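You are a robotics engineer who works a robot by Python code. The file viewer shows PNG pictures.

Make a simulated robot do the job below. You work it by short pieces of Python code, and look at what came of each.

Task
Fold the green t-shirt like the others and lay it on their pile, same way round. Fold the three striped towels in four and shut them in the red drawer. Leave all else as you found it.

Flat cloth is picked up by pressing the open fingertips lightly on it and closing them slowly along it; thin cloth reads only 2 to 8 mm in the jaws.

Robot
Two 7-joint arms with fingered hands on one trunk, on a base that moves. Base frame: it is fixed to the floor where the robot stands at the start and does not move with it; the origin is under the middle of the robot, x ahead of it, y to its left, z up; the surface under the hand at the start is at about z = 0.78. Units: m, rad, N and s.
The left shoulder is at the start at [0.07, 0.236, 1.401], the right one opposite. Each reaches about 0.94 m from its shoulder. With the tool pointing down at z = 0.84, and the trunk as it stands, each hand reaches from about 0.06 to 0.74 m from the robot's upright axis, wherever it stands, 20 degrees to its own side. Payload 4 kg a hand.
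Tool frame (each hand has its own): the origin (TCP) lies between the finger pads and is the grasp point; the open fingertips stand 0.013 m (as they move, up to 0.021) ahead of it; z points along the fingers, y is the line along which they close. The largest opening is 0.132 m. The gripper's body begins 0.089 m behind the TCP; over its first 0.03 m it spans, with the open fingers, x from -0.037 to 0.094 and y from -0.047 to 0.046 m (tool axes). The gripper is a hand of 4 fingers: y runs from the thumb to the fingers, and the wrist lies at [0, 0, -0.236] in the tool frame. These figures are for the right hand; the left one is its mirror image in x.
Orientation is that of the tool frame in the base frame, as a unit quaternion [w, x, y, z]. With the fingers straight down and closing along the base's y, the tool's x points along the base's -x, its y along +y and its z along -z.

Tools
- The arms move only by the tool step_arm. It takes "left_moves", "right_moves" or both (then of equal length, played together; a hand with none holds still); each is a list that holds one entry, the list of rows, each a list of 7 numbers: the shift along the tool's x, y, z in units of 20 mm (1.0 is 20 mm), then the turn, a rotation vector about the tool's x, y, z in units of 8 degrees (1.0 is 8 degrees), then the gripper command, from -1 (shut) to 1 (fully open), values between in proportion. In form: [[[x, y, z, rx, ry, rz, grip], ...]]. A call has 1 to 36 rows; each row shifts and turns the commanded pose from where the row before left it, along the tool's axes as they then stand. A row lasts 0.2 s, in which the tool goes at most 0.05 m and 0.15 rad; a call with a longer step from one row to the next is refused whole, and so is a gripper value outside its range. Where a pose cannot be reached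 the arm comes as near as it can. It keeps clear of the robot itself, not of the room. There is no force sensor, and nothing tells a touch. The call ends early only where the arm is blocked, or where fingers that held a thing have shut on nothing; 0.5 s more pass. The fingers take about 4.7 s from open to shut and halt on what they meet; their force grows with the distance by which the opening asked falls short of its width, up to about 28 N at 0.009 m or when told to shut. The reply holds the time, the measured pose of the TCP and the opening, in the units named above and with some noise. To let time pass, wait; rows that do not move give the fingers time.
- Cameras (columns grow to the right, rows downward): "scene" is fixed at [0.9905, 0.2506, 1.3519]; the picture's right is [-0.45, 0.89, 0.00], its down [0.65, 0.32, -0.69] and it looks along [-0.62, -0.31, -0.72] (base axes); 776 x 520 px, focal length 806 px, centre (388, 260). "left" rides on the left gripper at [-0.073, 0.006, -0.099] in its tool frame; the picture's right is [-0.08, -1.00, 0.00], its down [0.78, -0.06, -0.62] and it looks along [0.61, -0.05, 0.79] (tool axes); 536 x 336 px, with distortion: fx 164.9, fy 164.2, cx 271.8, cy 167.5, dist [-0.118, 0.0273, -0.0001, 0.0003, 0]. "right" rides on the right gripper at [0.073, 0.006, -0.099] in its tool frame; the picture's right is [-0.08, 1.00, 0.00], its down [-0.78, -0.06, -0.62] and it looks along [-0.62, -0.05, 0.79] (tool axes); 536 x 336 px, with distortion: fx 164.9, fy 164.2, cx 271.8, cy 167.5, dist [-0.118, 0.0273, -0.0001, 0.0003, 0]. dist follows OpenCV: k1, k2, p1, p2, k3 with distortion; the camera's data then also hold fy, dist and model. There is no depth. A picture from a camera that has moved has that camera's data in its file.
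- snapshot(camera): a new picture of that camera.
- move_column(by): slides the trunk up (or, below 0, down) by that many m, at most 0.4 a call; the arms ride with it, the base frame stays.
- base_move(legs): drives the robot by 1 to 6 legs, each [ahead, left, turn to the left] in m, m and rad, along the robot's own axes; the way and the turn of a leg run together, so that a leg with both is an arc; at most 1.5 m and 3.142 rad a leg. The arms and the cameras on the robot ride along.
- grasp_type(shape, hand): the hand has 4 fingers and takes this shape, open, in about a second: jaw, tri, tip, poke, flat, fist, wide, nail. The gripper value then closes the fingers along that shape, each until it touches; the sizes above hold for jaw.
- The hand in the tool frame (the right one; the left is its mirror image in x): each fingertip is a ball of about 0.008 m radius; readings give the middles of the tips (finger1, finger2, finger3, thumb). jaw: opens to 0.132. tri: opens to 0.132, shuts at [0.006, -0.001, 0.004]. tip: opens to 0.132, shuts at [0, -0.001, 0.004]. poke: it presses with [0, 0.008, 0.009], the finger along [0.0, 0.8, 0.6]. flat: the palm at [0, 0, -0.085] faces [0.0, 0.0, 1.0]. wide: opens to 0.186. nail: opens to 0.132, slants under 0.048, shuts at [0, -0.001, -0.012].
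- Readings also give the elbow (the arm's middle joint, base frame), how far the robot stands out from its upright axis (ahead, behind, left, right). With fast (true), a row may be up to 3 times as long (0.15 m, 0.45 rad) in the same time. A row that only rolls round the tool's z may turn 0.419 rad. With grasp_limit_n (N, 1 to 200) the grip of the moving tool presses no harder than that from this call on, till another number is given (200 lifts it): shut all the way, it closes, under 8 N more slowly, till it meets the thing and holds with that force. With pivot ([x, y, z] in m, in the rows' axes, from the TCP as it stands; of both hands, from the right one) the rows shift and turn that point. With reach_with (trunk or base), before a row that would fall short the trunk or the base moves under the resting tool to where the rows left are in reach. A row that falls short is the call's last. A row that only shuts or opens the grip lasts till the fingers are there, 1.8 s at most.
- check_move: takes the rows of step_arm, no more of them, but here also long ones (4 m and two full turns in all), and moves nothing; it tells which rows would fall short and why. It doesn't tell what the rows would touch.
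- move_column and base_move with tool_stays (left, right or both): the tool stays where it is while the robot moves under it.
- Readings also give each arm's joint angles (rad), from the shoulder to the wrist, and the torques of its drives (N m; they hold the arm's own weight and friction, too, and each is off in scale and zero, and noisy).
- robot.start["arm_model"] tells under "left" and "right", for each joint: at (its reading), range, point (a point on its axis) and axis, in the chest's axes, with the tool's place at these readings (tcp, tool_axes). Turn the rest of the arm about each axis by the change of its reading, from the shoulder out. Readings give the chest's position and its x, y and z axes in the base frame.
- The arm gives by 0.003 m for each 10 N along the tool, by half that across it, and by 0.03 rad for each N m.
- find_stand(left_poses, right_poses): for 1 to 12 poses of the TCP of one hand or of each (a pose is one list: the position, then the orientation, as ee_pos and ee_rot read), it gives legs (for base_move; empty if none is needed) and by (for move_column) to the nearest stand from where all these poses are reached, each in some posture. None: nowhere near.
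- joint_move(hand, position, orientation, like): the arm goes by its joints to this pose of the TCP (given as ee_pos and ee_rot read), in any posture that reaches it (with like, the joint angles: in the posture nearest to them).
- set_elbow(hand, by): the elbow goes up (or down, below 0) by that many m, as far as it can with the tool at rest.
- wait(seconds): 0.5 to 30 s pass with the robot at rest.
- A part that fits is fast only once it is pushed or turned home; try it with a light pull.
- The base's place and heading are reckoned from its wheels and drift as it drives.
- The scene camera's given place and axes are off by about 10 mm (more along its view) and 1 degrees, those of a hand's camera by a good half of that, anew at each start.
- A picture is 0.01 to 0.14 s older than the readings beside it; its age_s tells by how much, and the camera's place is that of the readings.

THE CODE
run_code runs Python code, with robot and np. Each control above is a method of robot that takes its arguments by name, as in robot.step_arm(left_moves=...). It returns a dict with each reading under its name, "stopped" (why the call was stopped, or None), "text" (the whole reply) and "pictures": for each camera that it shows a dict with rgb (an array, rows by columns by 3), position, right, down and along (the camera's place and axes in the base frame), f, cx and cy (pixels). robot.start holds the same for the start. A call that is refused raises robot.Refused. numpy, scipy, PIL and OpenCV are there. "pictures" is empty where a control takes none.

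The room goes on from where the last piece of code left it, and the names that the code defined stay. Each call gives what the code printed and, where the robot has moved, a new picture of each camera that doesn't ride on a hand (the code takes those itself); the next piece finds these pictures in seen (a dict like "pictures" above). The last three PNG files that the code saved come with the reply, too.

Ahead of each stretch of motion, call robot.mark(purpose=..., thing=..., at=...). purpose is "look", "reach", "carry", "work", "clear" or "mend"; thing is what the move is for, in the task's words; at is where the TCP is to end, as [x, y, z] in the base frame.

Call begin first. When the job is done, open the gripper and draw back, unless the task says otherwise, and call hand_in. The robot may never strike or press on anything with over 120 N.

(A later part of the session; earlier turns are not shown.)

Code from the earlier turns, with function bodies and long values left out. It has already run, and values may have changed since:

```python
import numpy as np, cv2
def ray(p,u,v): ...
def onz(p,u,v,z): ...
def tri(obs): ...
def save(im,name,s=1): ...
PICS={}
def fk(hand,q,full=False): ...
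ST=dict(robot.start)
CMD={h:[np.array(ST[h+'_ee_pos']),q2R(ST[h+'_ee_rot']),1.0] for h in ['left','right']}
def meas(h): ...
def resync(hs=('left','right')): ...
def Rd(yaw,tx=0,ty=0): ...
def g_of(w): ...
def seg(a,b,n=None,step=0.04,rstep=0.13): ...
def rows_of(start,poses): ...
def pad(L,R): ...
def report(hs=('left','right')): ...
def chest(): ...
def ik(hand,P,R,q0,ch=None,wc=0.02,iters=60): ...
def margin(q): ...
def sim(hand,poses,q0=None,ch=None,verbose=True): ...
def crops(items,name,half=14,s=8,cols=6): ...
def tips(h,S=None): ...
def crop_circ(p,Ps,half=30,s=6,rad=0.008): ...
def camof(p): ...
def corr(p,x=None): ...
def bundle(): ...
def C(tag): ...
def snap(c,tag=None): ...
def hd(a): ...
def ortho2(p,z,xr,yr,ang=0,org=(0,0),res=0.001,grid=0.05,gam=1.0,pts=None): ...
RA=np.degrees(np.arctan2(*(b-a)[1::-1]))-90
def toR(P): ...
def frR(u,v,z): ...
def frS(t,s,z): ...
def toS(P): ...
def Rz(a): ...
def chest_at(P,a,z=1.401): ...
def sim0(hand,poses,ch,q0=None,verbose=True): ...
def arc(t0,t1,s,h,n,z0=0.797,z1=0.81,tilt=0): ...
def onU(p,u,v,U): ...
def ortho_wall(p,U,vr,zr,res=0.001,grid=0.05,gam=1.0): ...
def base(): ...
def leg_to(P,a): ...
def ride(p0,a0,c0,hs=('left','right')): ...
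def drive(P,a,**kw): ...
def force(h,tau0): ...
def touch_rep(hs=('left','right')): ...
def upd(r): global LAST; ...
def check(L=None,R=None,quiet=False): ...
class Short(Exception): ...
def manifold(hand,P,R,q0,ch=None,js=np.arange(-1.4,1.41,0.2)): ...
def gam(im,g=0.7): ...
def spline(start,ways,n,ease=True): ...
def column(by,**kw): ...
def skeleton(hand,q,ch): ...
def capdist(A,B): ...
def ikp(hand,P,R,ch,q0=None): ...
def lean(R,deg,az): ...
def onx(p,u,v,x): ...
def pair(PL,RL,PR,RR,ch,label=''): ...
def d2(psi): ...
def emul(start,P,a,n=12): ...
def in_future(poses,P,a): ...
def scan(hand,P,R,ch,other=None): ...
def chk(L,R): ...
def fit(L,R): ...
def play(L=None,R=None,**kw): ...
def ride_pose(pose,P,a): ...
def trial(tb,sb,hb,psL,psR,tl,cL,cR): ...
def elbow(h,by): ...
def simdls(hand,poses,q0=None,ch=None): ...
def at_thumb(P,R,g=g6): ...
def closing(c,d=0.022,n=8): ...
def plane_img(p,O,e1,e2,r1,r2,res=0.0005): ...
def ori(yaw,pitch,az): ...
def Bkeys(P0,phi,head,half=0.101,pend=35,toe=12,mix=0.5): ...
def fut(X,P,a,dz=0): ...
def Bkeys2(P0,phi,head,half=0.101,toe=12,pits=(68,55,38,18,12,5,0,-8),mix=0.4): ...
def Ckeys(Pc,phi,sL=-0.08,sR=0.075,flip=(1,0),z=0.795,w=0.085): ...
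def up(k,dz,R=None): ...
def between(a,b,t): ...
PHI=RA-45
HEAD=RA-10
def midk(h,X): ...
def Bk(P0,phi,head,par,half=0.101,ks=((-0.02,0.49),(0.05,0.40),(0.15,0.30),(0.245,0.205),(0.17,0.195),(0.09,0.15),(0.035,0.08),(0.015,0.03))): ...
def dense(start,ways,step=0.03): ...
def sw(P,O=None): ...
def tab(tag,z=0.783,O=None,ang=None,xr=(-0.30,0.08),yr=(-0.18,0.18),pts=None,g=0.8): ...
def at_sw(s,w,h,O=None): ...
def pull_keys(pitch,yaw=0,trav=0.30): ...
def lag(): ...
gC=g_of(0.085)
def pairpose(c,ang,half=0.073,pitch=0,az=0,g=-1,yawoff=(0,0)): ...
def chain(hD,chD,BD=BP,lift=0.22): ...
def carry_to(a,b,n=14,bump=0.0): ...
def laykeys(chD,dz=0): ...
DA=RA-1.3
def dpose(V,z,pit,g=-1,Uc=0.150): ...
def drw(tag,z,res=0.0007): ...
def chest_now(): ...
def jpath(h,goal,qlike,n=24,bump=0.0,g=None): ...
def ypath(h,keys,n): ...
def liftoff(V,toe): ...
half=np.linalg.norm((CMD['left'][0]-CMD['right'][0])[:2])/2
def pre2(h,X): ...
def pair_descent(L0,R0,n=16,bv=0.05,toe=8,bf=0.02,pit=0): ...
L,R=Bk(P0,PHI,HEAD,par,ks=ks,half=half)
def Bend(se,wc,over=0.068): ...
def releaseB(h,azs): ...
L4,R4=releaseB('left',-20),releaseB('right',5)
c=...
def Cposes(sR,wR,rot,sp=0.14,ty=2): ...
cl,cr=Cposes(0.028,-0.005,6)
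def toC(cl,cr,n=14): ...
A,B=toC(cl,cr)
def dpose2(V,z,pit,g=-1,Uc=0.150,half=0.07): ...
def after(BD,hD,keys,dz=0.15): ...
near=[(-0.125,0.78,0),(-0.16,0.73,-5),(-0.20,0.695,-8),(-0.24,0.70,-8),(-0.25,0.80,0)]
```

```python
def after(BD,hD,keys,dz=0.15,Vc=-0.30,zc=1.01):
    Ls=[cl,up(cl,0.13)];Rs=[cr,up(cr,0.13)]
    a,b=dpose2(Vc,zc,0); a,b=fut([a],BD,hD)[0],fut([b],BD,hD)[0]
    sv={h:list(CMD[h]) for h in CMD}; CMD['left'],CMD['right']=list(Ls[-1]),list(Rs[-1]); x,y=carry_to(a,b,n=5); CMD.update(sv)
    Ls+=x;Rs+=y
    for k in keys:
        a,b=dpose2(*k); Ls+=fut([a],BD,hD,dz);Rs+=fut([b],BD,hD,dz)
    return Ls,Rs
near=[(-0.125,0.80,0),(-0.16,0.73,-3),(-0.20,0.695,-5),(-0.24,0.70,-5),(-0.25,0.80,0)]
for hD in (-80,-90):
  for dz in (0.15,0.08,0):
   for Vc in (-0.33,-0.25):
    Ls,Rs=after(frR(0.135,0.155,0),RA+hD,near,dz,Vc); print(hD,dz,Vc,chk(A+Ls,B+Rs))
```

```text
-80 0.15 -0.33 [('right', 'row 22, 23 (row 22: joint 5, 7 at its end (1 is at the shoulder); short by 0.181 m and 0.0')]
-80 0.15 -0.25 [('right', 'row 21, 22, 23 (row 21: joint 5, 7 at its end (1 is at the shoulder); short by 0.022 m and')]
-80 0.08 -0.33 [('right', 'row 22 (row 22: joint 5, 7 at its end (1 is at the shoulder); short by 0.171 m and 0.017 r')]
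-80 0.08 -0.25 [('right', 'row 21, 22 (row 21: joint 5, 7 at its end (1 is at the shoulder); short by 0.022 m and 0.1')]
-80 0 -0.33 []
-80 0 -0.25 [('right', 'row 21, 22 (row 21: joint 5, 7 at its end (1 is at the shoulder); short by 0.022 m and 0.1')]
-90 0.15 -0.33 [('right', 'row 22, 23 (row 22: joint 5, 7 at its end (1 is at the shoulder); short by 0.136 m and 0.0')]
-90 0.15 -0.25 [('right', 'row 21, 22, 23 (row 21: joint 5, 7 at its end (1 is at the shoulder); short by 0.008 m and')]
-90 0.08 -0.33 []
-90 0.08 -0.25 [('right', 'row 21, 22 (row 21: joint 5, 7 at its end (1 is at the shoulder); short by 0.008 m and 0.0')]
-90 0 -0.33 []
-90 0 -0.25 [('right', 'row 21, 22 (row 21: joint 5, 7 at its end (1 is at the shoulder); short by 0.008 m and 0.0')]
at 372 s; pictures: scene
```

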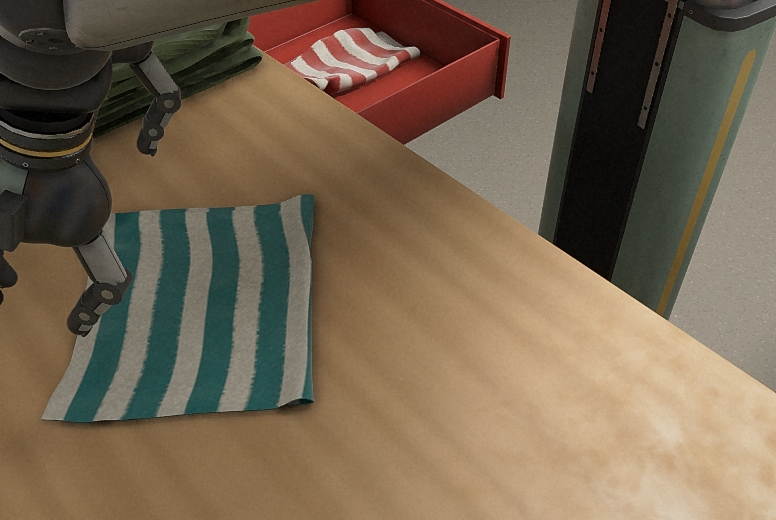

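```python
robot.mark(purpose='reach',thing='teal striped towel',at=[float(x) for x in (cl[0]+cr[0])/2])
play(A,B)
for c in ('left','right','scene'): snap(c,'td'+c[0])
pts=[(-sw(x[0])[0],sw(x[0])[1]) for x in (cl,cr)]
save(np.hstack([tab('tds',0.786,pts=pts),tab('tdl',0.786,pts=pts),tab('tdr',0.786,pts=pts)]),'a.png',1.4)
```

```text
left [ 0.5975 -0.0833  0.8456] err mm [-1.1  0.4  1.1] rot err deg [ 0.   0.  -0.3] w 0.0842 q [ 0.8   0.38 -1.37  1.41 -1.24 -0.65  0.31]
right [ 0.6681 -0.2035  0.8443] err mm [-0.8  1.3 -0.2] rot err deg [-0.2 -0.2  0.2] w 0.0832 q [ 0.74 -0.09 -0.66  0.64 -0.99 -1.07  0.44]
at 376 s; pictures: scene, a.png
```

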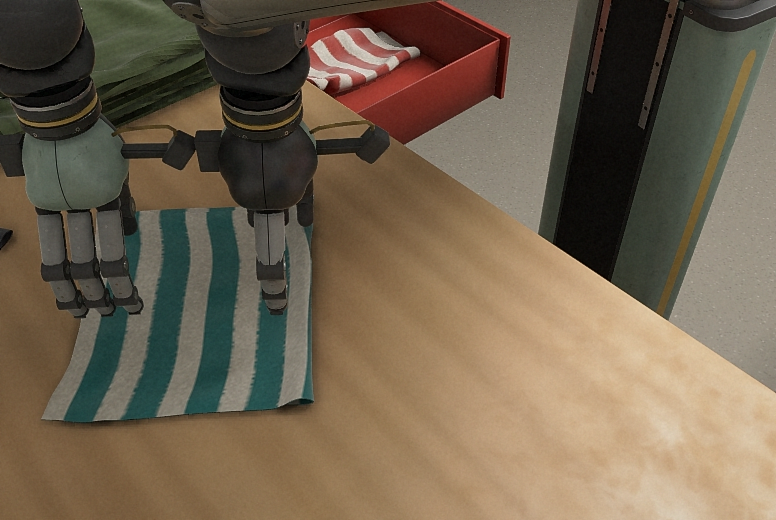

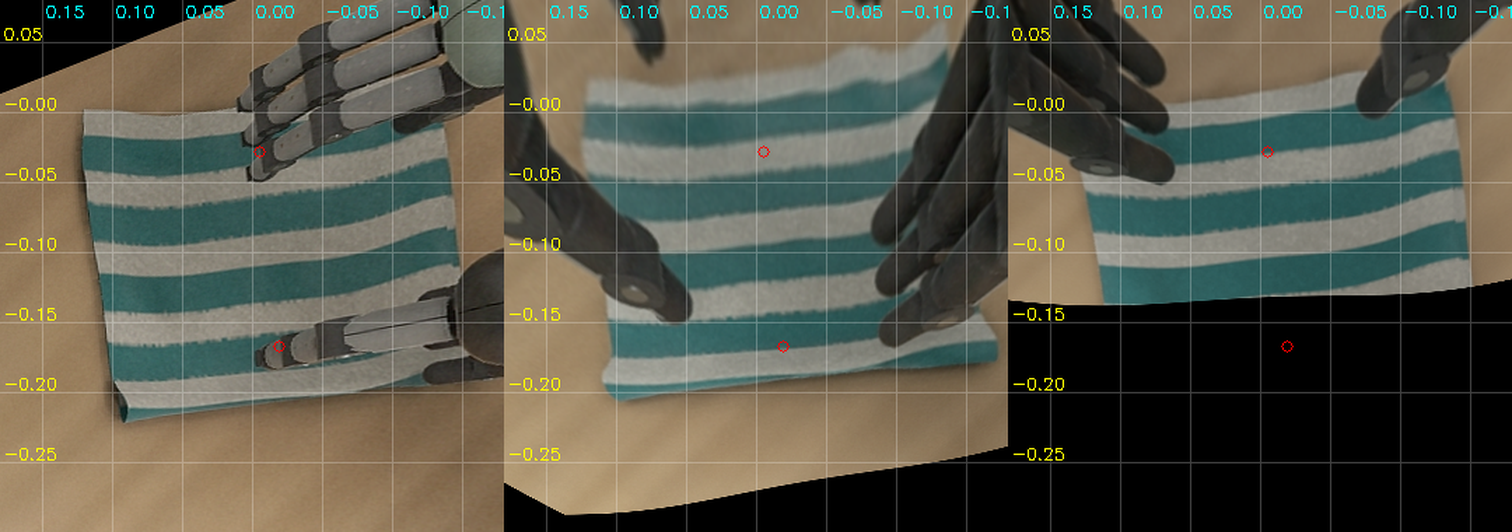

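```python
play(seg(CMD['left'],up(cl,0.012),n=3),seg(CMD['right'],up(cr,0.012),n=3),quiet=True)
T0={h:np.array(ST[h+'_joint torques']) for h in CMD}
play(seg(CMD['left'],up(cl,0.0005),n=3),seg(CMD['right'],cr,n=3),quiet=True); touch_rep()
robot.mark(purpose='work',thing='teal striped towel',at=[float(x) for x in (cl[0]+cr[0])/2])
wsq=np.linspace(0.078,0.036,7)
play([(cl[0]+[0,0,0.0005],cl[1],g_of(w)) for w in wsq],[(cr[0]-[0,0,0.0004],cr[1],g_of(w)) for w in wsq],quiet=True)
touch_rep()
for c in ('left','right','scene'): snap(c,'te'+c[0])
save(np.vstack([gam(PICS['tel']['rgb'],0.8),gam(PICS['ter']['rgb'],0.8)]),'b.png',1.6); save(gam(PICS['tes']['rgb'][120:440,0:420],0.8),'a.png',2.6)
```

```text
left z 0.7975 dz 2.5 F [-0.3  1.7  4.6] w 0.0842 tips [[50.4, 4.5], [50.5, 5.0], [49.7, 4.8], [-52.0, 3.0]] tipz [0.7856 0.7859 0.7869 0.785 ]
right z 0.7968 dz 2.3 F [ 0.3 -1.1  5.7] w 0.0832 tips [[49.7, 5.5], [50.3, 5.3], [50.5, 5.6], [-52.0, 3.0]] tipz [0.7856 0.7851 0.7842 0.7841]
left z 0.7983 dz 3.3 F [-0.7 -0.2  5.6] w 0.0369 tips [[26.1, 5.2], [26.0, 4.9], [24.9, 5.6], [-28.3, 3.2]] tipz [0.785  0.7862 0.7864 0.7862]
right z 0.798 dz 3.9 F [1.1 0.2 8.9] w 0.0393 tips [[26.6, 5.0], [25.6, 5.8], [28.2, 6.9], [-31.1, 3.8]] tipz [0.7866 0.7852 0.7836 0.785 ]
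at 383 s; pictures: scene, b.png, a.png
```

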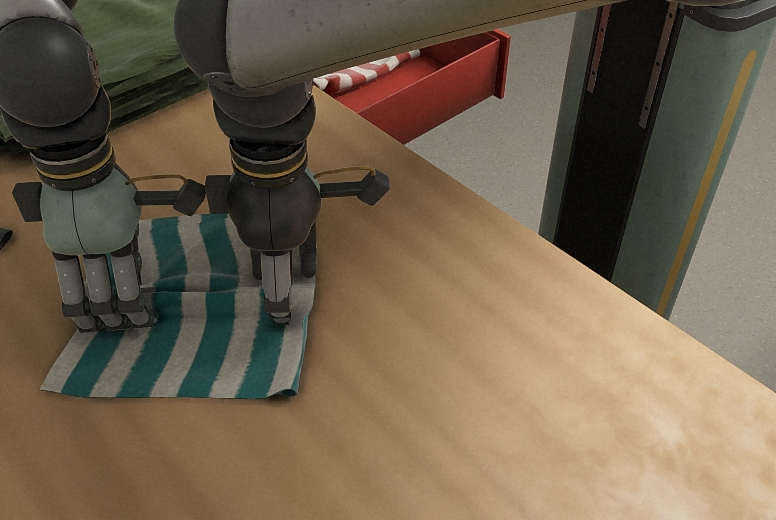

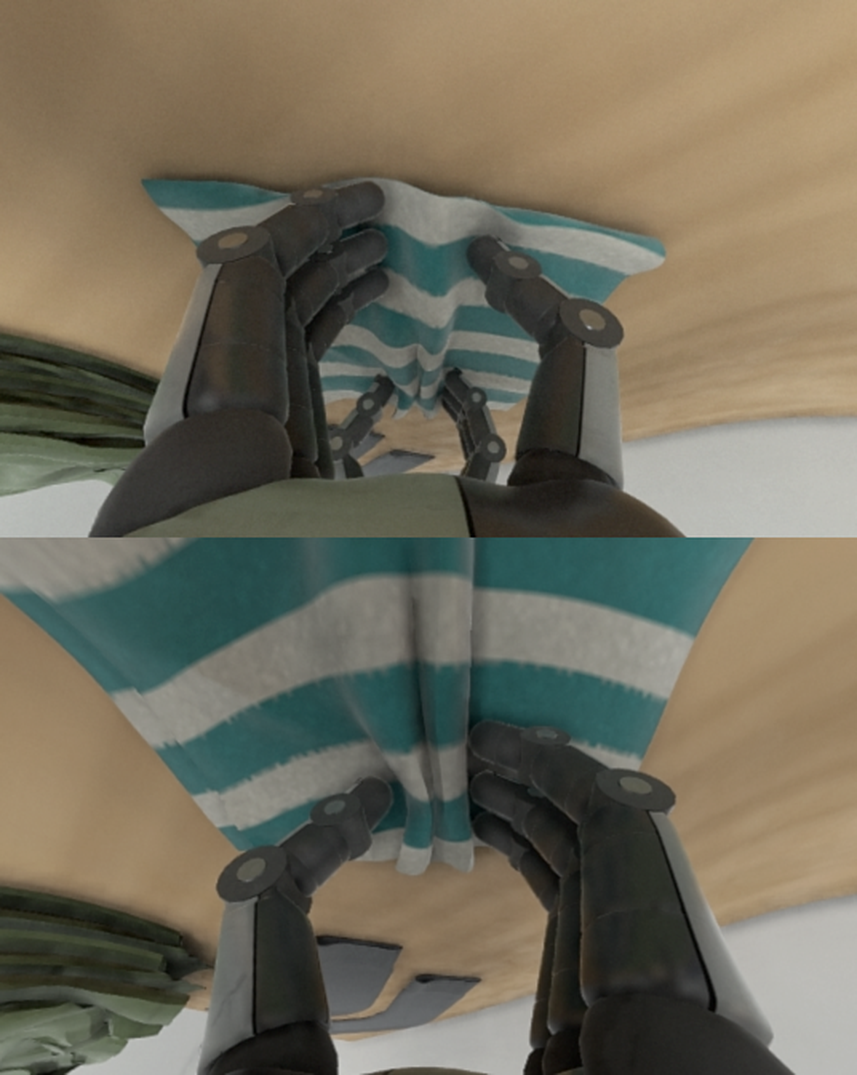

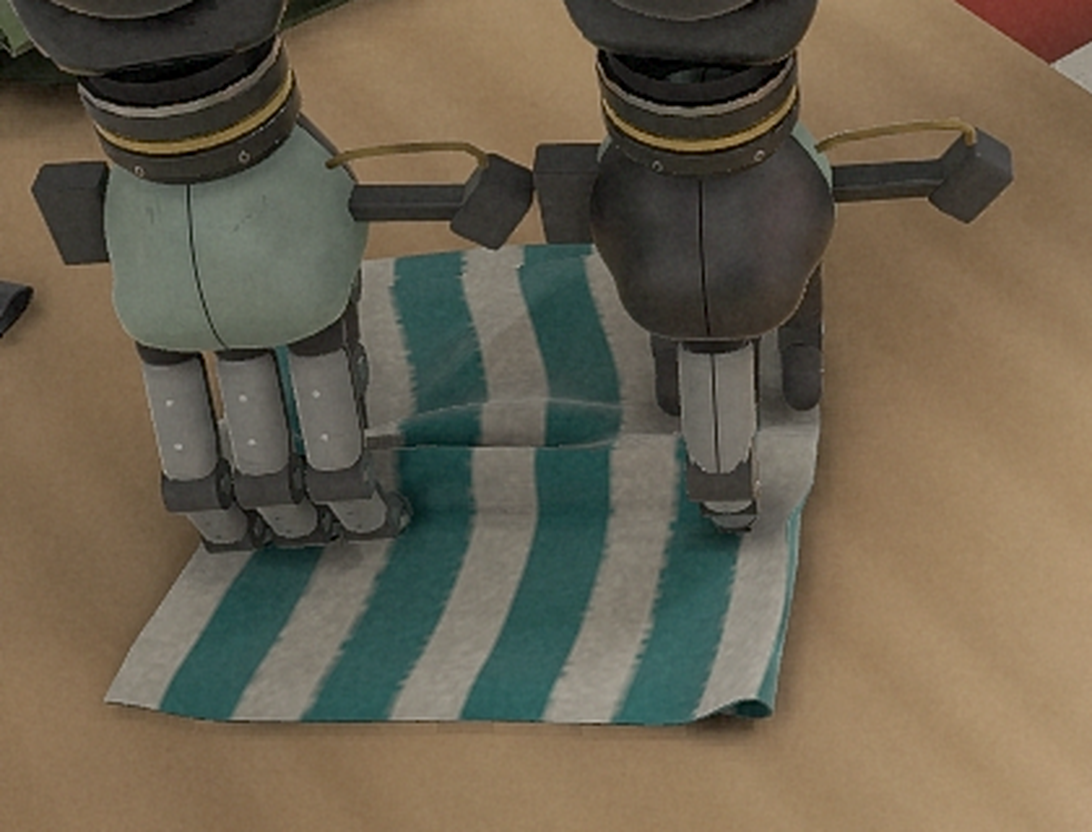

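```python
save(np.hstack([tab('tcs',0.786),tab('tes',0.786),tab('tel',0.786)]),'a.png',1.4)
save(np.hstack([cv2.resize(gam(PICS['tel']['rgb'][100:280,190:350],0.6),None,fx=4.5,fy=4.5,interpolation=cv2.INTER_CUBIC),cv2.resize(gam(PICS['ter']['rgb'][50:230,190:350],0.6),None,fx=4.5,fy=4.5,interpolation=cv2.INTER_CUBIC)]),'b.png')
```

```text
at 383 s; pictures: a.png, b.png
```

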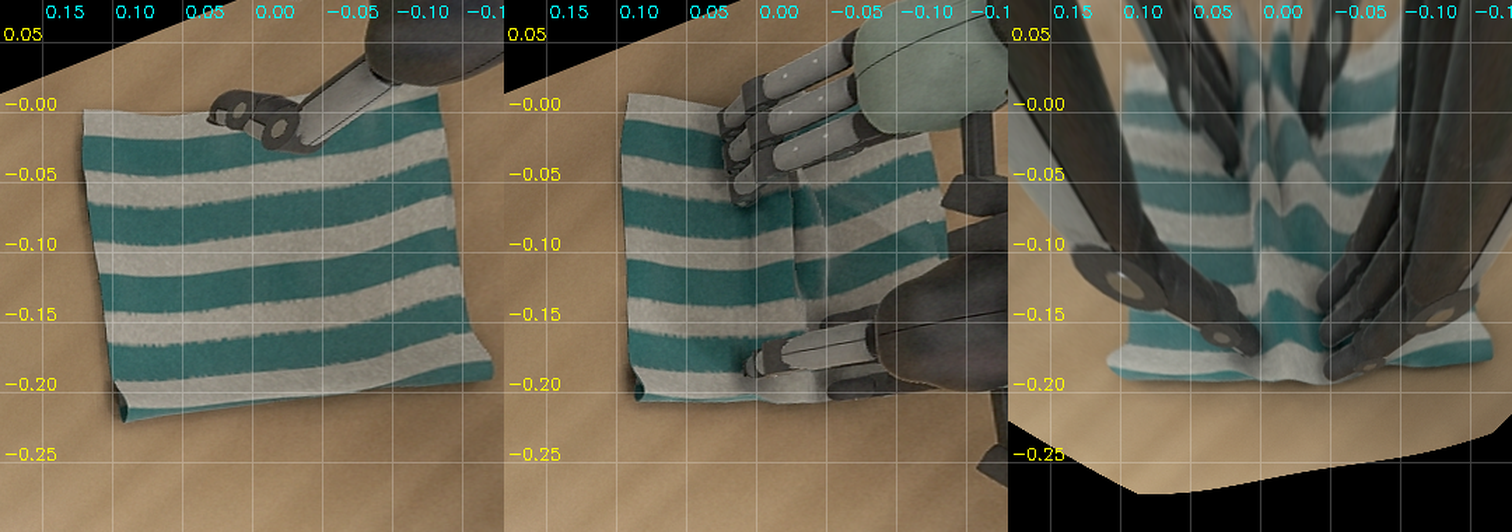

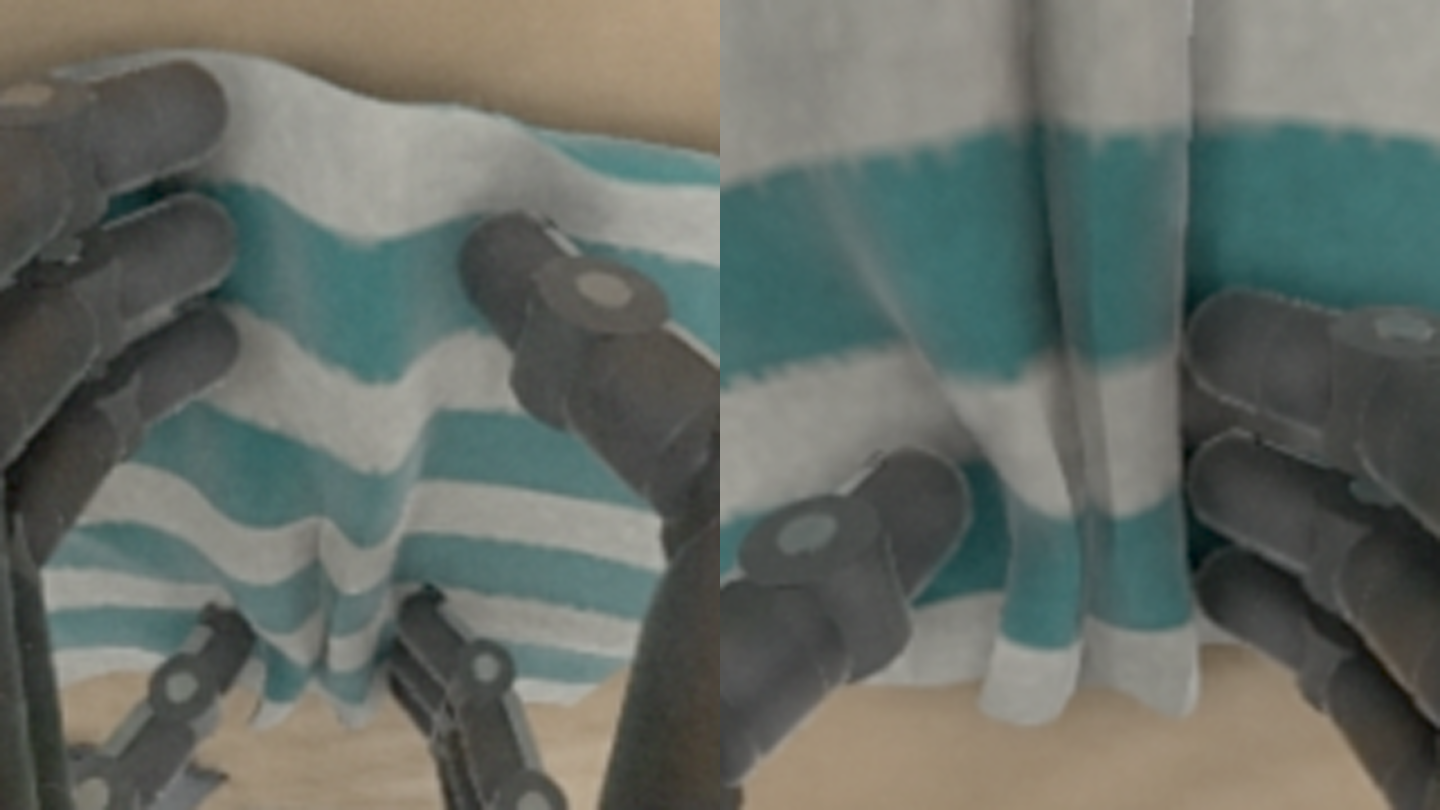

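```python
robot.mark(purpose='mend',thing='teal striped towel',at=[float(x) for x in (cl[0]+cr[0])/2])
ax=PHI+6; cl2=(cl[0]-[0,0,0.0015],lean(Rd(ax-90,-2),1.2,ax),gC)
wsq=np.linspace(0.046,0.085,6)
zl=[0.007,0.008,0.008,0.008,0.008,0.006]
play([(cl[0]+[0,0,z],cl2[1],g_of(w)) for w,z in zip([0.037,0.05,0.065,0.08,0.085,0.085],zl)]+[up(cl2,0.003),cl2],[(cr[0]+[0,0,0.0003],cr[1],g_of(w)) for w in wsq],quiet=True)
touch_rep()
for c in ('left','right','scene'): snap(c,'tf'+c[0])
save(np.vstack([gam(PICS['tfl']['rgb'],0.8),gam(PICS['tfr']['rgb'],0.8)]),'b.png',1.6); save(np.hstack([tab('tfs',0.786),tab('tfl',0.786)]),'a.png',1.4)
```

```text
left z 0.7974 dz 4.4 F [-1.1  2.8 12.3] w 0.0827 tips [[49.8, 5.0], [50.1, 5.3], [49.7, 5.7], [-52.3, 2.4]] tipz [0.7849 0.7851 0.7852 0.7859]
right z 0.7965 dz 1.7 F [ 1.2 -0.7  3.6] w 0.0877 tips [[49.9, 5.6], [50.3, 5.8], [53.4, 4.7], [-56.0, 2.9]] tipz [0.7851 0.7843 0.7849 0.7838]
at 387 s; pictures: scene, b.png, a.png
```

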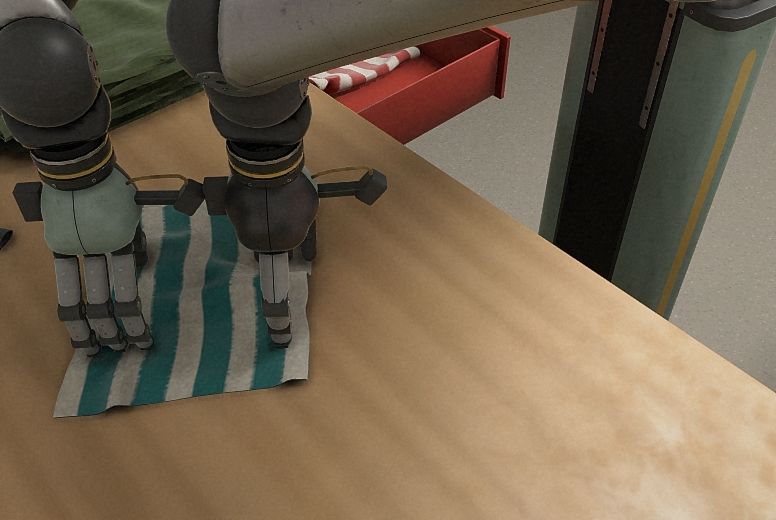

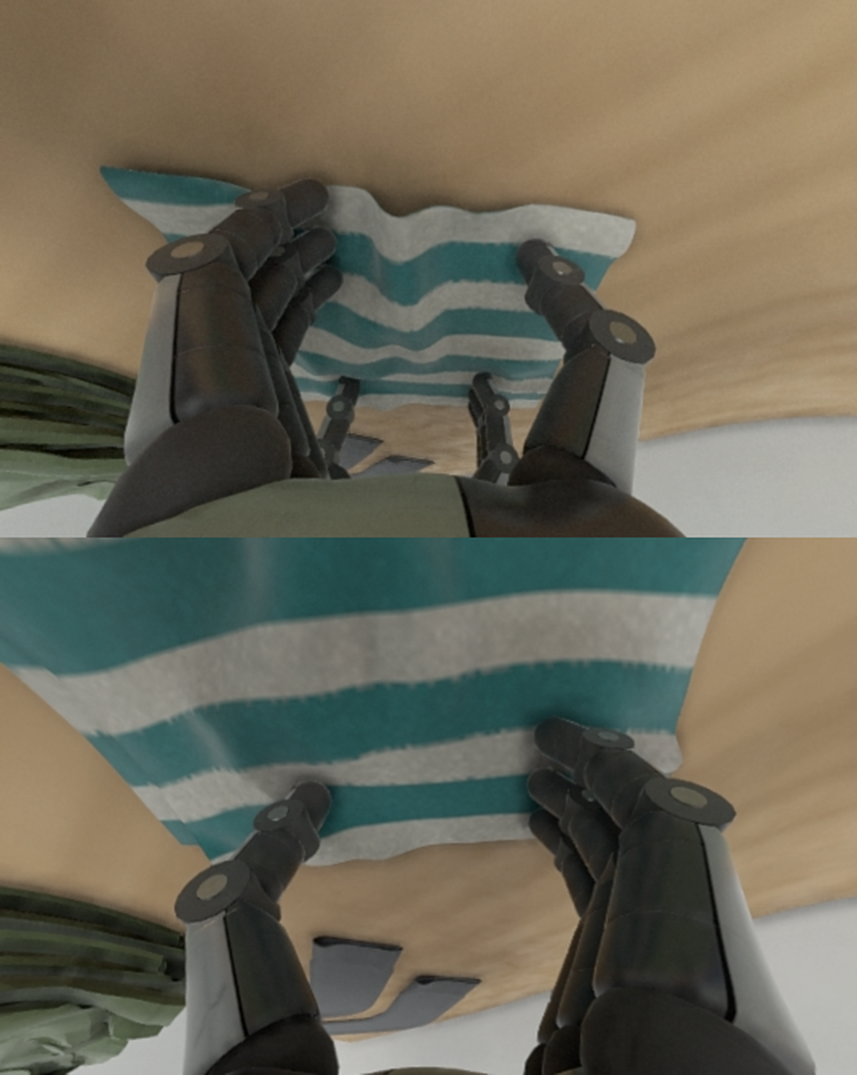

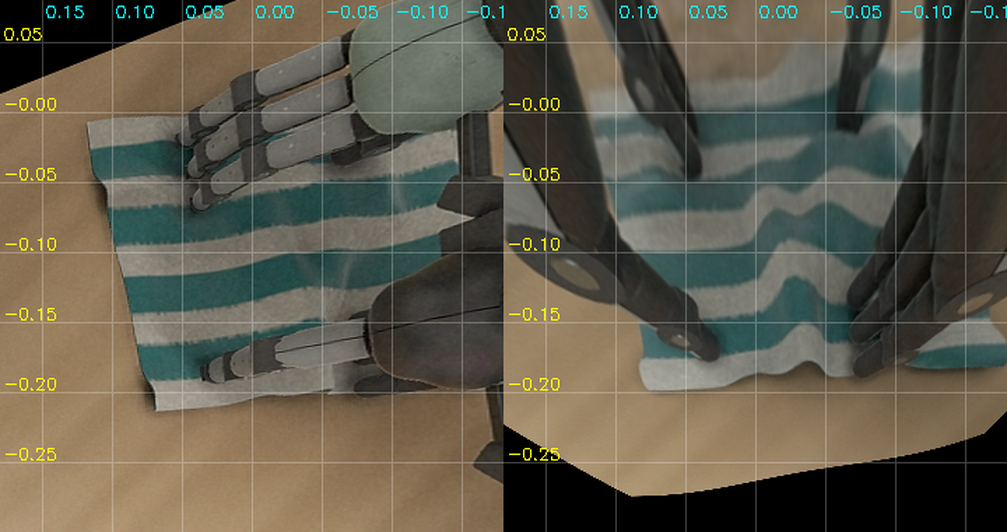

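```python
cl3=(cl2[0]-0.015*hd(ax+90),cl2[1],gC)
play([up(cl2,0.010),up(between(cl2,cl3,0.5),0.012),up(cl3,0.010),up(cl3,0.003),cl3],None,quiet=True)
robot.mark(purpose='work',thing='teal striped towel',at=[float(x) for x in (cl3[0]+cr[0])/2])
wl=[0.078,0.071,0.064,0.057,0.05,0.043,0.036]; wr=[0.085,0.085,0.080,0.074,0.067,0.06,0.052]
play([(cl3[0],cl3[1],g_of(w)) for w in wl],[(cr[0],cr[1],g_of(w)) for w in wr],quiet=True)
touch_rep()
for c in ('left','right','scene'): snap(c,'tg'+c[0])
save(np.vstack([gam(PICS['tgl']['rgb'],0.8),gam(PICS['tgr']['rgb'],0.8)]),'b.png',1.6); save(gam(PICS['tgs']['rgb'][120:440,0:420],0.8),'a.png',2.6)
```

```text
left z 0.7978 dz 4.8 F [-1.1  1.1  9.9] w 0.0384 tips [[27.0, 5.5], [27.0, 6.0], [26.5, 4.6], [-29.2, 3.1]] tipz [0.7846 0.7846 0.7865 0.7858]
right z 0.7959 dz 1.4 F [2.1 0.2 2.8] w 0.0309 tips [[22.1, 4.5], [22.5, 4.1], [23.0, 4.1], [-19.7, 2.3]] tipz [0.7849 0.7847 0.7841 0.7848]
at 393 s; pictures: scene, b.png, a.png
```

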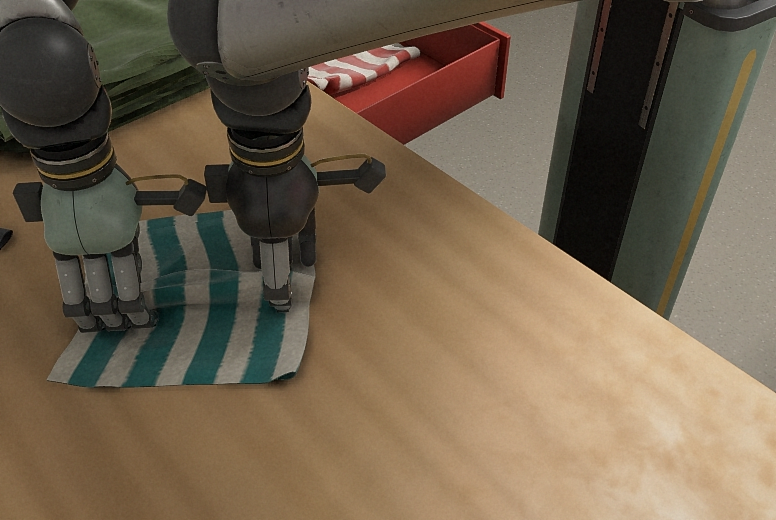

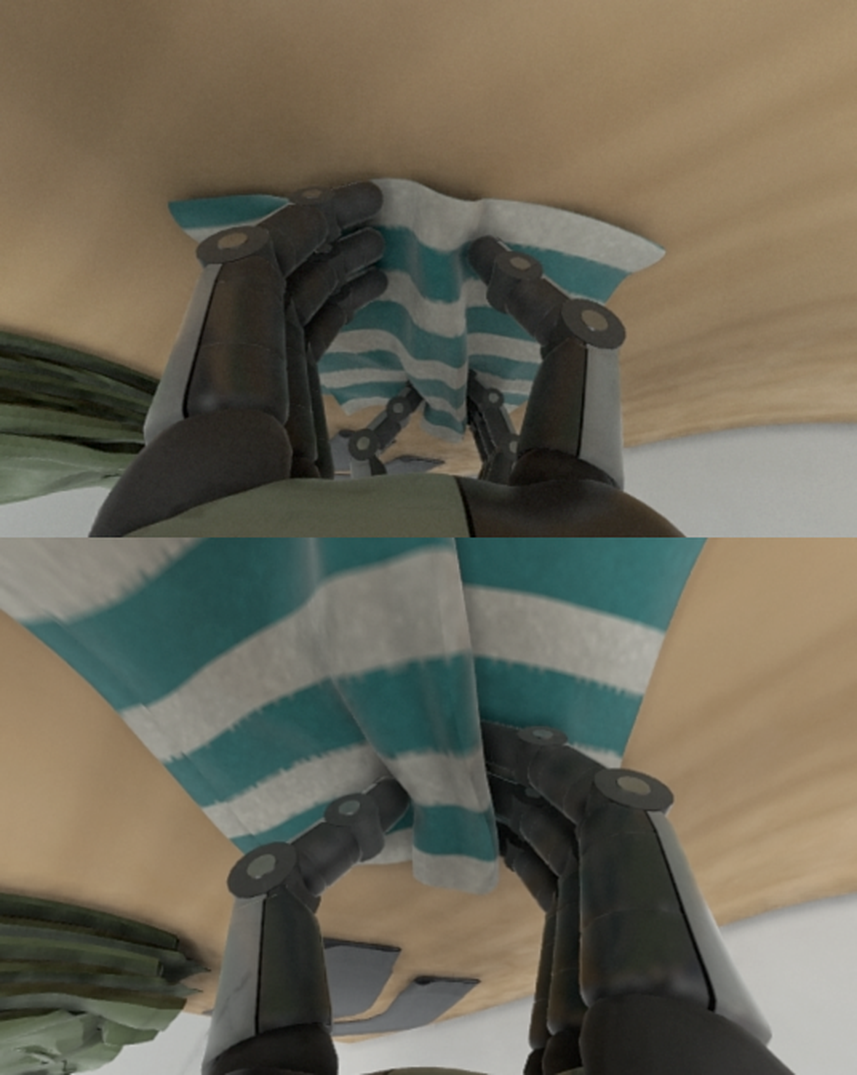

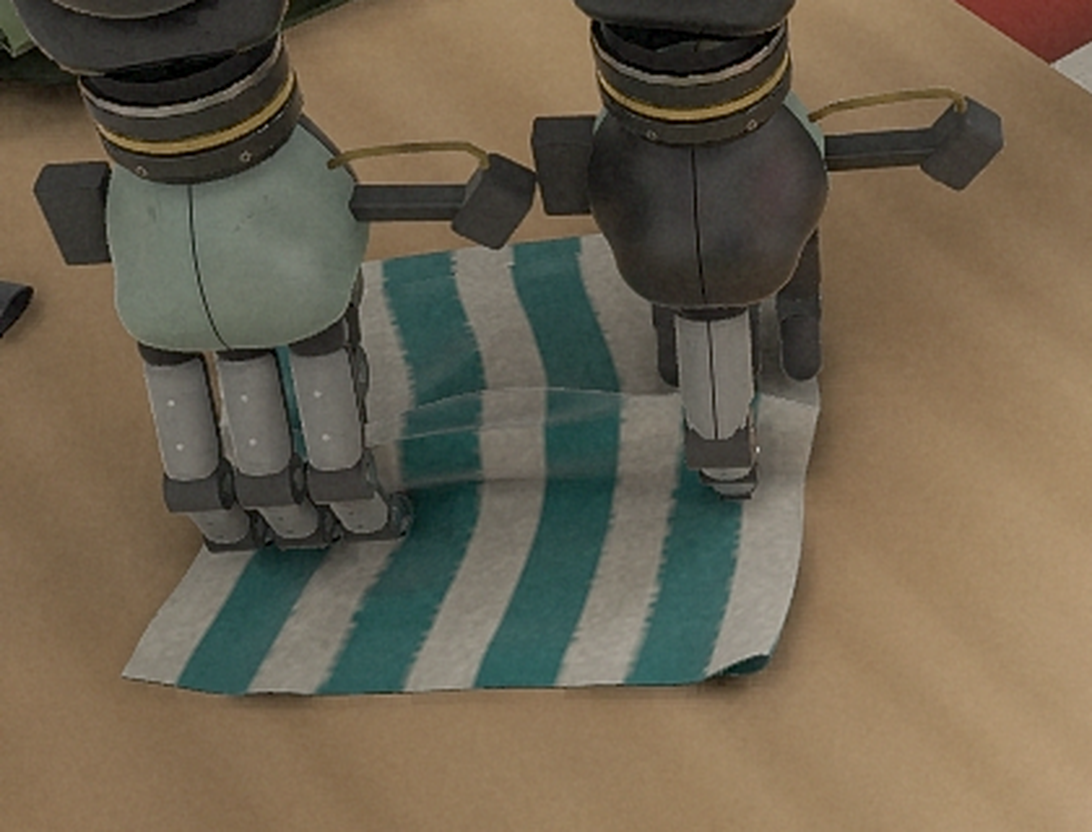

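```python
play([(cl3[0]-[0,0,0.0005],cl3[1],g_of(w)) for w in (0.031,0.026,0.021,0.016)],[(cr[0]-[0,0,0.0008],cr[1],g_of(w)) for w in (0.031,0.026,0.021,0.016)],quiet=True)
touch_rep()
for c in ('left','right','scene'): snap(c,'th'+c[0])
save(np.vstack([gam(PICS['thl']['rgb'][60:300,70:470],0.7),gam(PICS['thr']['rgb'][0:240,70:470],0.7)]),'b.png',2.4); save(gam(PICS['ths']['rgb'][120:440,0:420],0.8),'a.png',2.6)
```

```text
left z 0.7973 dz 4.8 F [ 0.5  0.9 10.2] w 0.0147 tips [[16.3, 6.0], [16.3, 5.0], [15.8, 5.7], [-14.4, 3.0]] tipz [0.7834 0.7849 0.7846 0.7858]
right z 0.7949 dz 1.2 F [ 1.4 -0.3  2.9] w 0.0134 tips [[10.9, 2.6], [14.3, 3.9], [11.3, 3.1], [-6.6, -1.3]] tipz [0.7854 0.7835 0.7836 0.788 ]
at 395 s; pictures: scene, b.png, a.png
```

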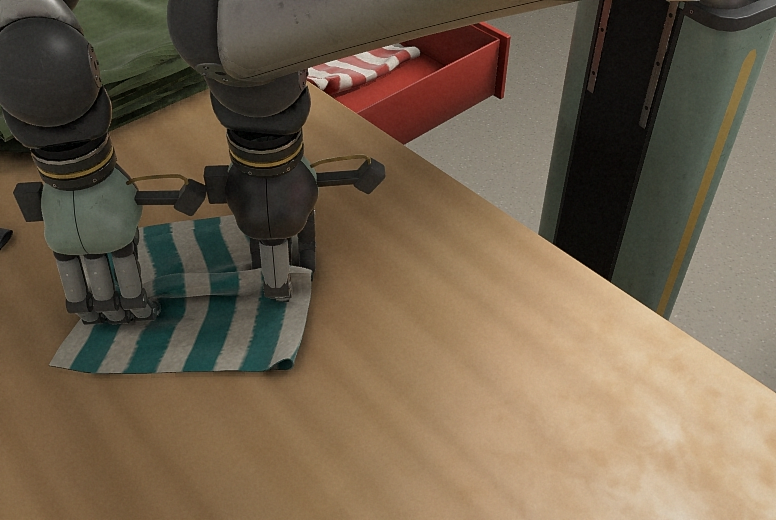

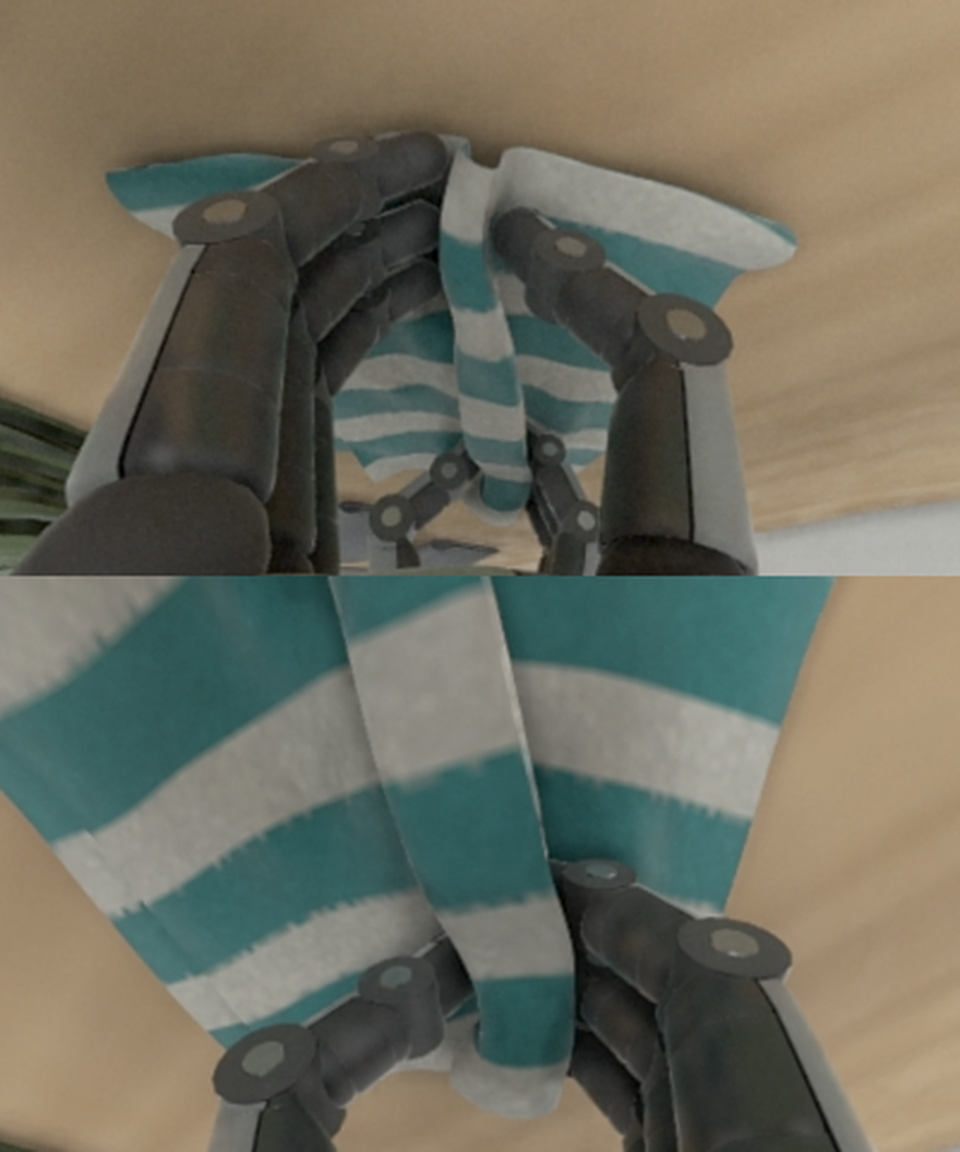

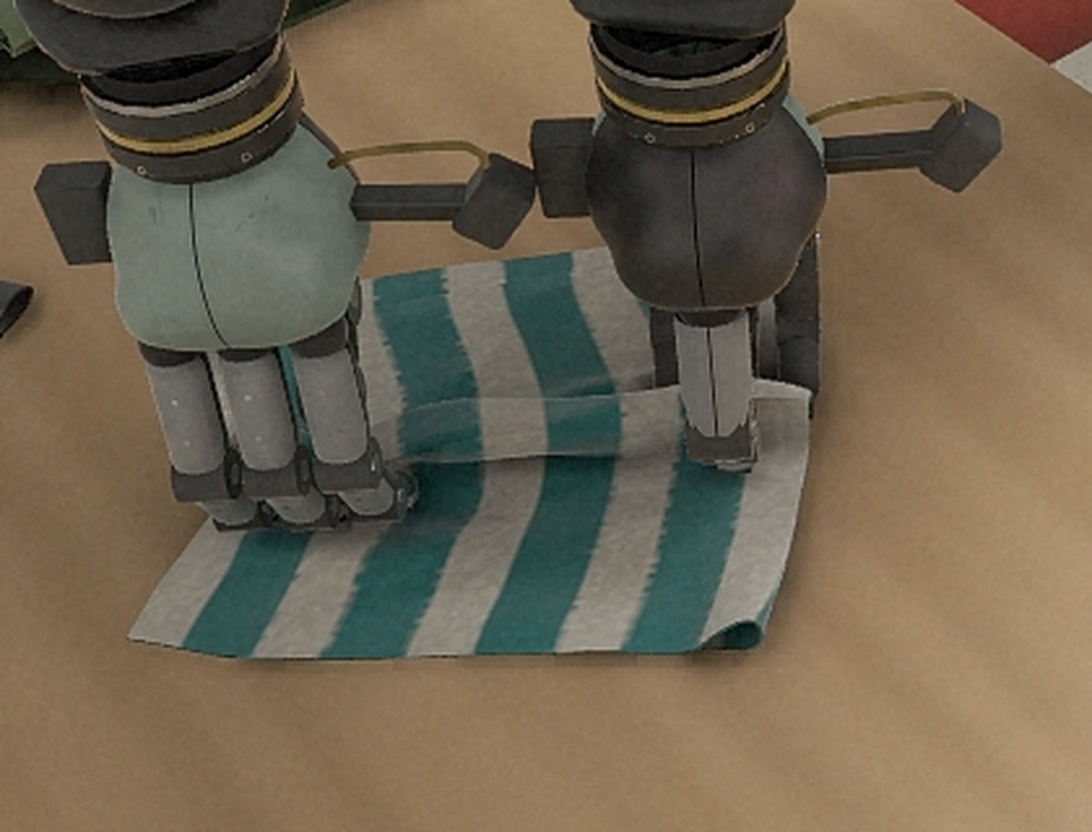

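```python
gP=g_of(0.001)
play([(cl3[0]+[0,0,0.001],cl3[1],g) for g in (g_of(0.008),gP,gP)],[(cr[0],cr[1],g) for g in (g_of(0.008),gP,gP)],quiet=True)
touch_rep()
hs=[0.005,0.013,0.027,0.047,0.07,0.095,0.115,0.13]
play([(cl3[0]+[0,0,z],cl3[1],gP) for z in hs],[(cr[0]+[0,0,z],cr[1],gP) for z in hs])
print(ST['left_fingertips'],ST['right_fingertips'])
for c in ('left','right','scene'): snap(c,'ti'+c[0])
save(np.vstack([gam(PICS['til']['rgb'],0.8),gam(PICS['tir']['rgb'],0.8)]),'b.png',1.6); save(gam(PICS['tis']['rgb'][60:380,0:420],0.8),'a.png',2.6)
```

```text
left z 0.7967 dz 2.7 F [ 2.7 -0.5  3.6] w 0.0062 tips [[0.9, 1.1], [13.3, 5.2], [4.3, 2.0], [-5.1, -0.2]] tipz [0.7872 0.784  0.7873 0.7887]
right z 0.7957 dz 1.2 F [-0.6  0.7  6. ] w 0.006 tips [[6.8, 3.7], [13.2, 4.3], [4.3, 2.0], [-5.9, 0.6]] tipz [0.7849 0.7839 0.7852 0.7869]
left [ 0.5845 -0.0911  0.9241] err mm [-1.2  0.2  1.1] rot err deg [ 0.1  0.  -0.3] w 0.0017 q [ 1.07  0.39 -1.58  1.63 -1.34 -0.46  0.66]
right [ 0.6673 -0.2033  0.9235] err mm [-1.6  1.5 -1. ] rot err deg [-0.4 -0.2  0.2] w 0.004 q [ 0.74 -0.12 -0.43  0.82 -1.4  -1.32  0.73]
[[-0.0227, -0.0055, -0.0011], [-0.0002, 0.0153, 0.007], [0.0232, 0.0026, 0.0022], [0.0009, -0.0008, -0.0012]] [[0.0233, 0.0046, 0.0034], [-0.0006, 0.0154, 0.0064], [-0.0227, 0.0001, -0.0001], [0.0, -0.0041, -0.0002]]
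at 399 s; pictures: scene, b.png, a.png
```

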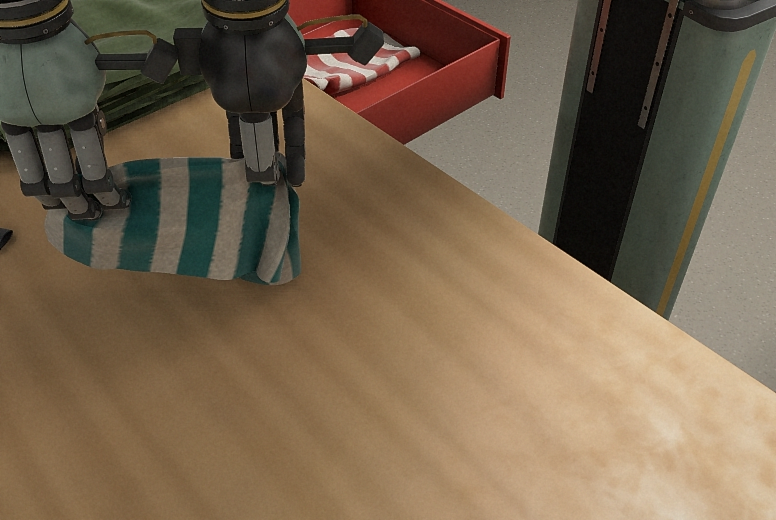

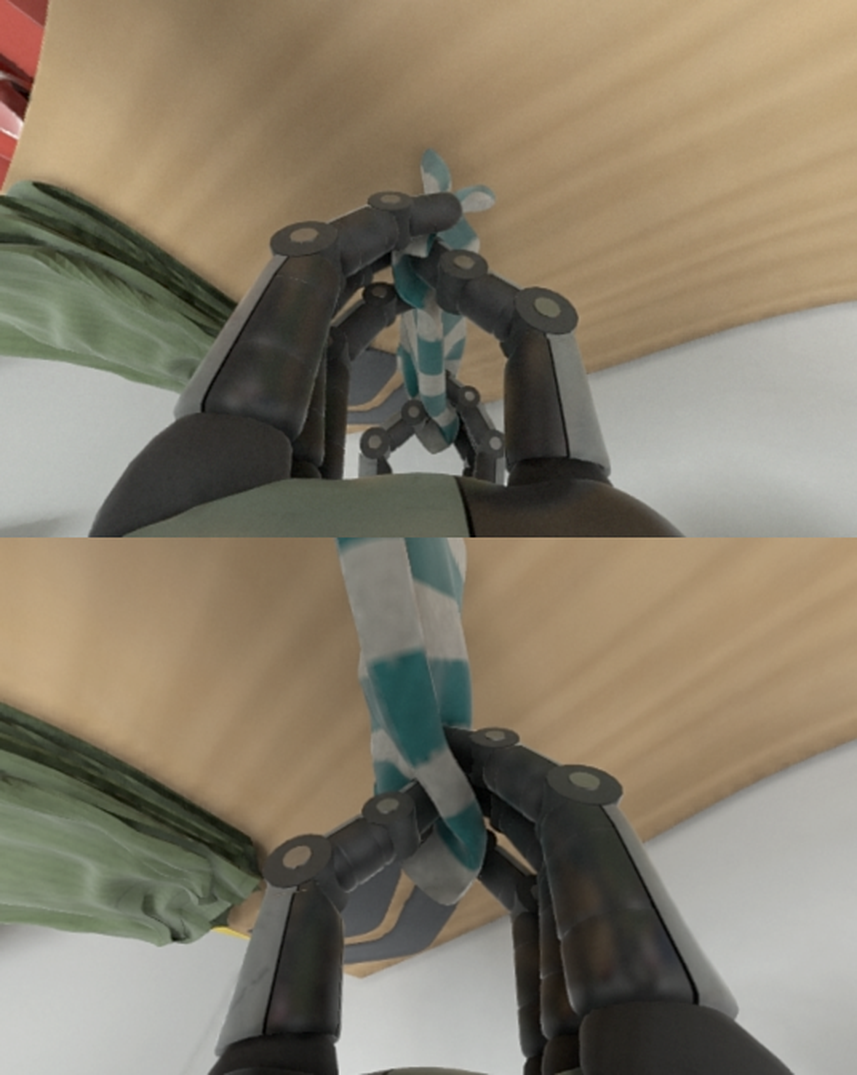

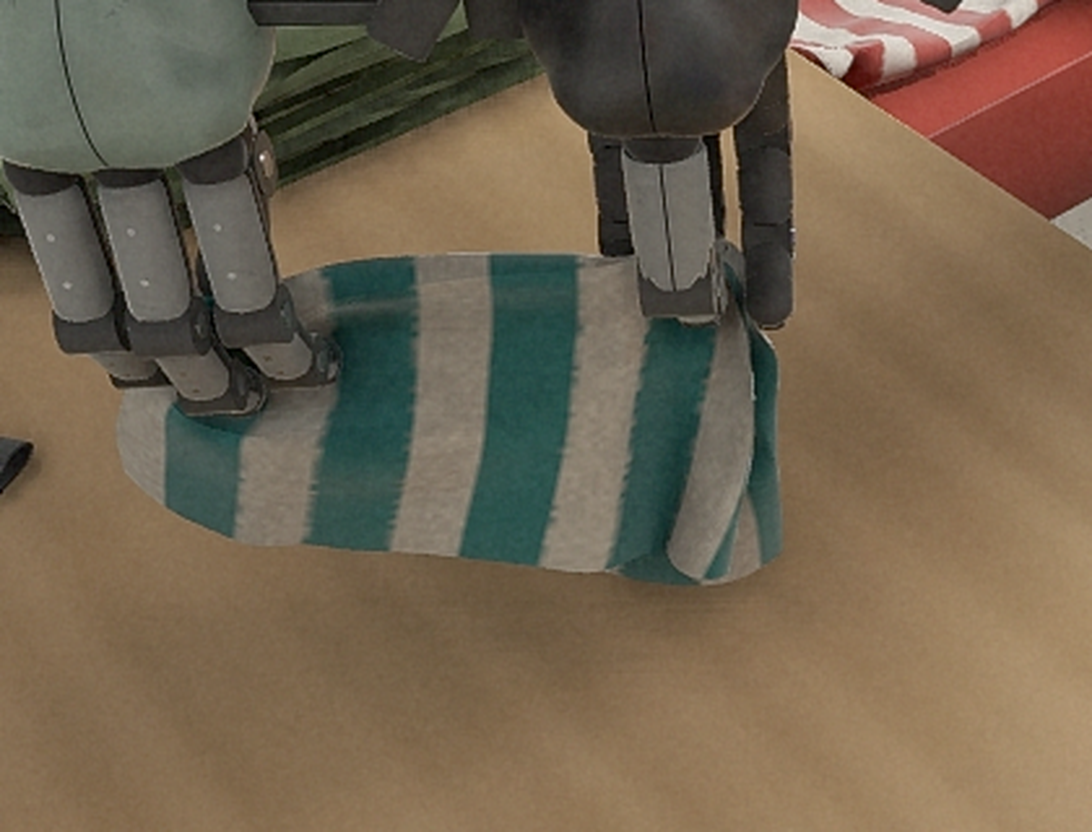

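```python
def tool_pt(tag,u,v,x):
    # point on the plane tool-x = x, in the left tool frame (nominal camera)
    cam=dict(PICS[tag]); cam.update(position=np.array([-0.073,0.006,-0.099]),right=np.array([-0.08,-1.0,0.0])/1.0032,down=np.array([0.78,-0.06,-0.62]),along=np.array([0.61,-0.05,0.79]))
    d=ray(cam,u,v); o=cam['position']; return np.round(o+d*(x-o[0])/d[0],3)
print('finger knuckle',tool_pt('m8l',225/1.6,243/1.6,-0.034),'outer',tool_pt('m8l',189/1.6,250/1.6,-0.034),'mid',tool_pt('m8l',303/1.6,195/1.6,-0.032),'base',tool_pt('m8l',143/1.6,440/1.6,-0.023))
print('thumb knuckle',tool_pt('m8l',595/1.6,323/1.6,-0.011),'outer',tool_pt('m8l',627/1.6,332/1.6,-0.011),'base',tool_pt('m8l',622/1.6,485/1.6,0.0))
sp=np.linalg.norm((CMD['left'][0]-CMD['right'][0])[:2]); print(sp)
BD=frR(0.135,0.155,0)
near=[(-0.30,0.82,0),(-0.285,0.775,6),(-0.25,0.745,10),(-0.215,0.712,12),(-0.19,0.692,12),(-0.172,0.695,10),(-0.18,0.76,5),(-0.22,0.83,10)]
for hD in (-80,-90):
  for dz in (0,0.1):
    a,b=dpose2(-0.33,1.01,0,half=sp/2); a,b=fut([a],BD,RA+hD)[0],fut([b],BD,RA+hD)[0]
    Lx,Rx=carry_to(a,b)
    K=[dpose2(*k,half=sp/2) for k in near]
    print(hD,dz,chk(Lx+fut([k[0] for k in K],BD,RA+hD,dz),Rx+fut([k[1] for k in K],BD,RA+hD,dz)))
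```

```text
finger knuckle [-0.034  0.059 -0.043] outer [-0.034  0.066 -0.047] mid [-0.032  0.053 -0.006] base [-0.023  0.051 -0.086]
thumb knuckle [-0.011 -0.053 -0.044] outer [-0.011 -0.064 -0.047] base [ 0.    -0.046 -0.087]
0.14080127840328724
-80 0 []
-80 0.1 [('right', 'row 22 (row 22: joint 5, 7 at its end (1 is at the shoulder); short by 0.031 m and 0.035 r')]
-90 0 []
-90 0.1 []
at 400 s; pictures: scene
```

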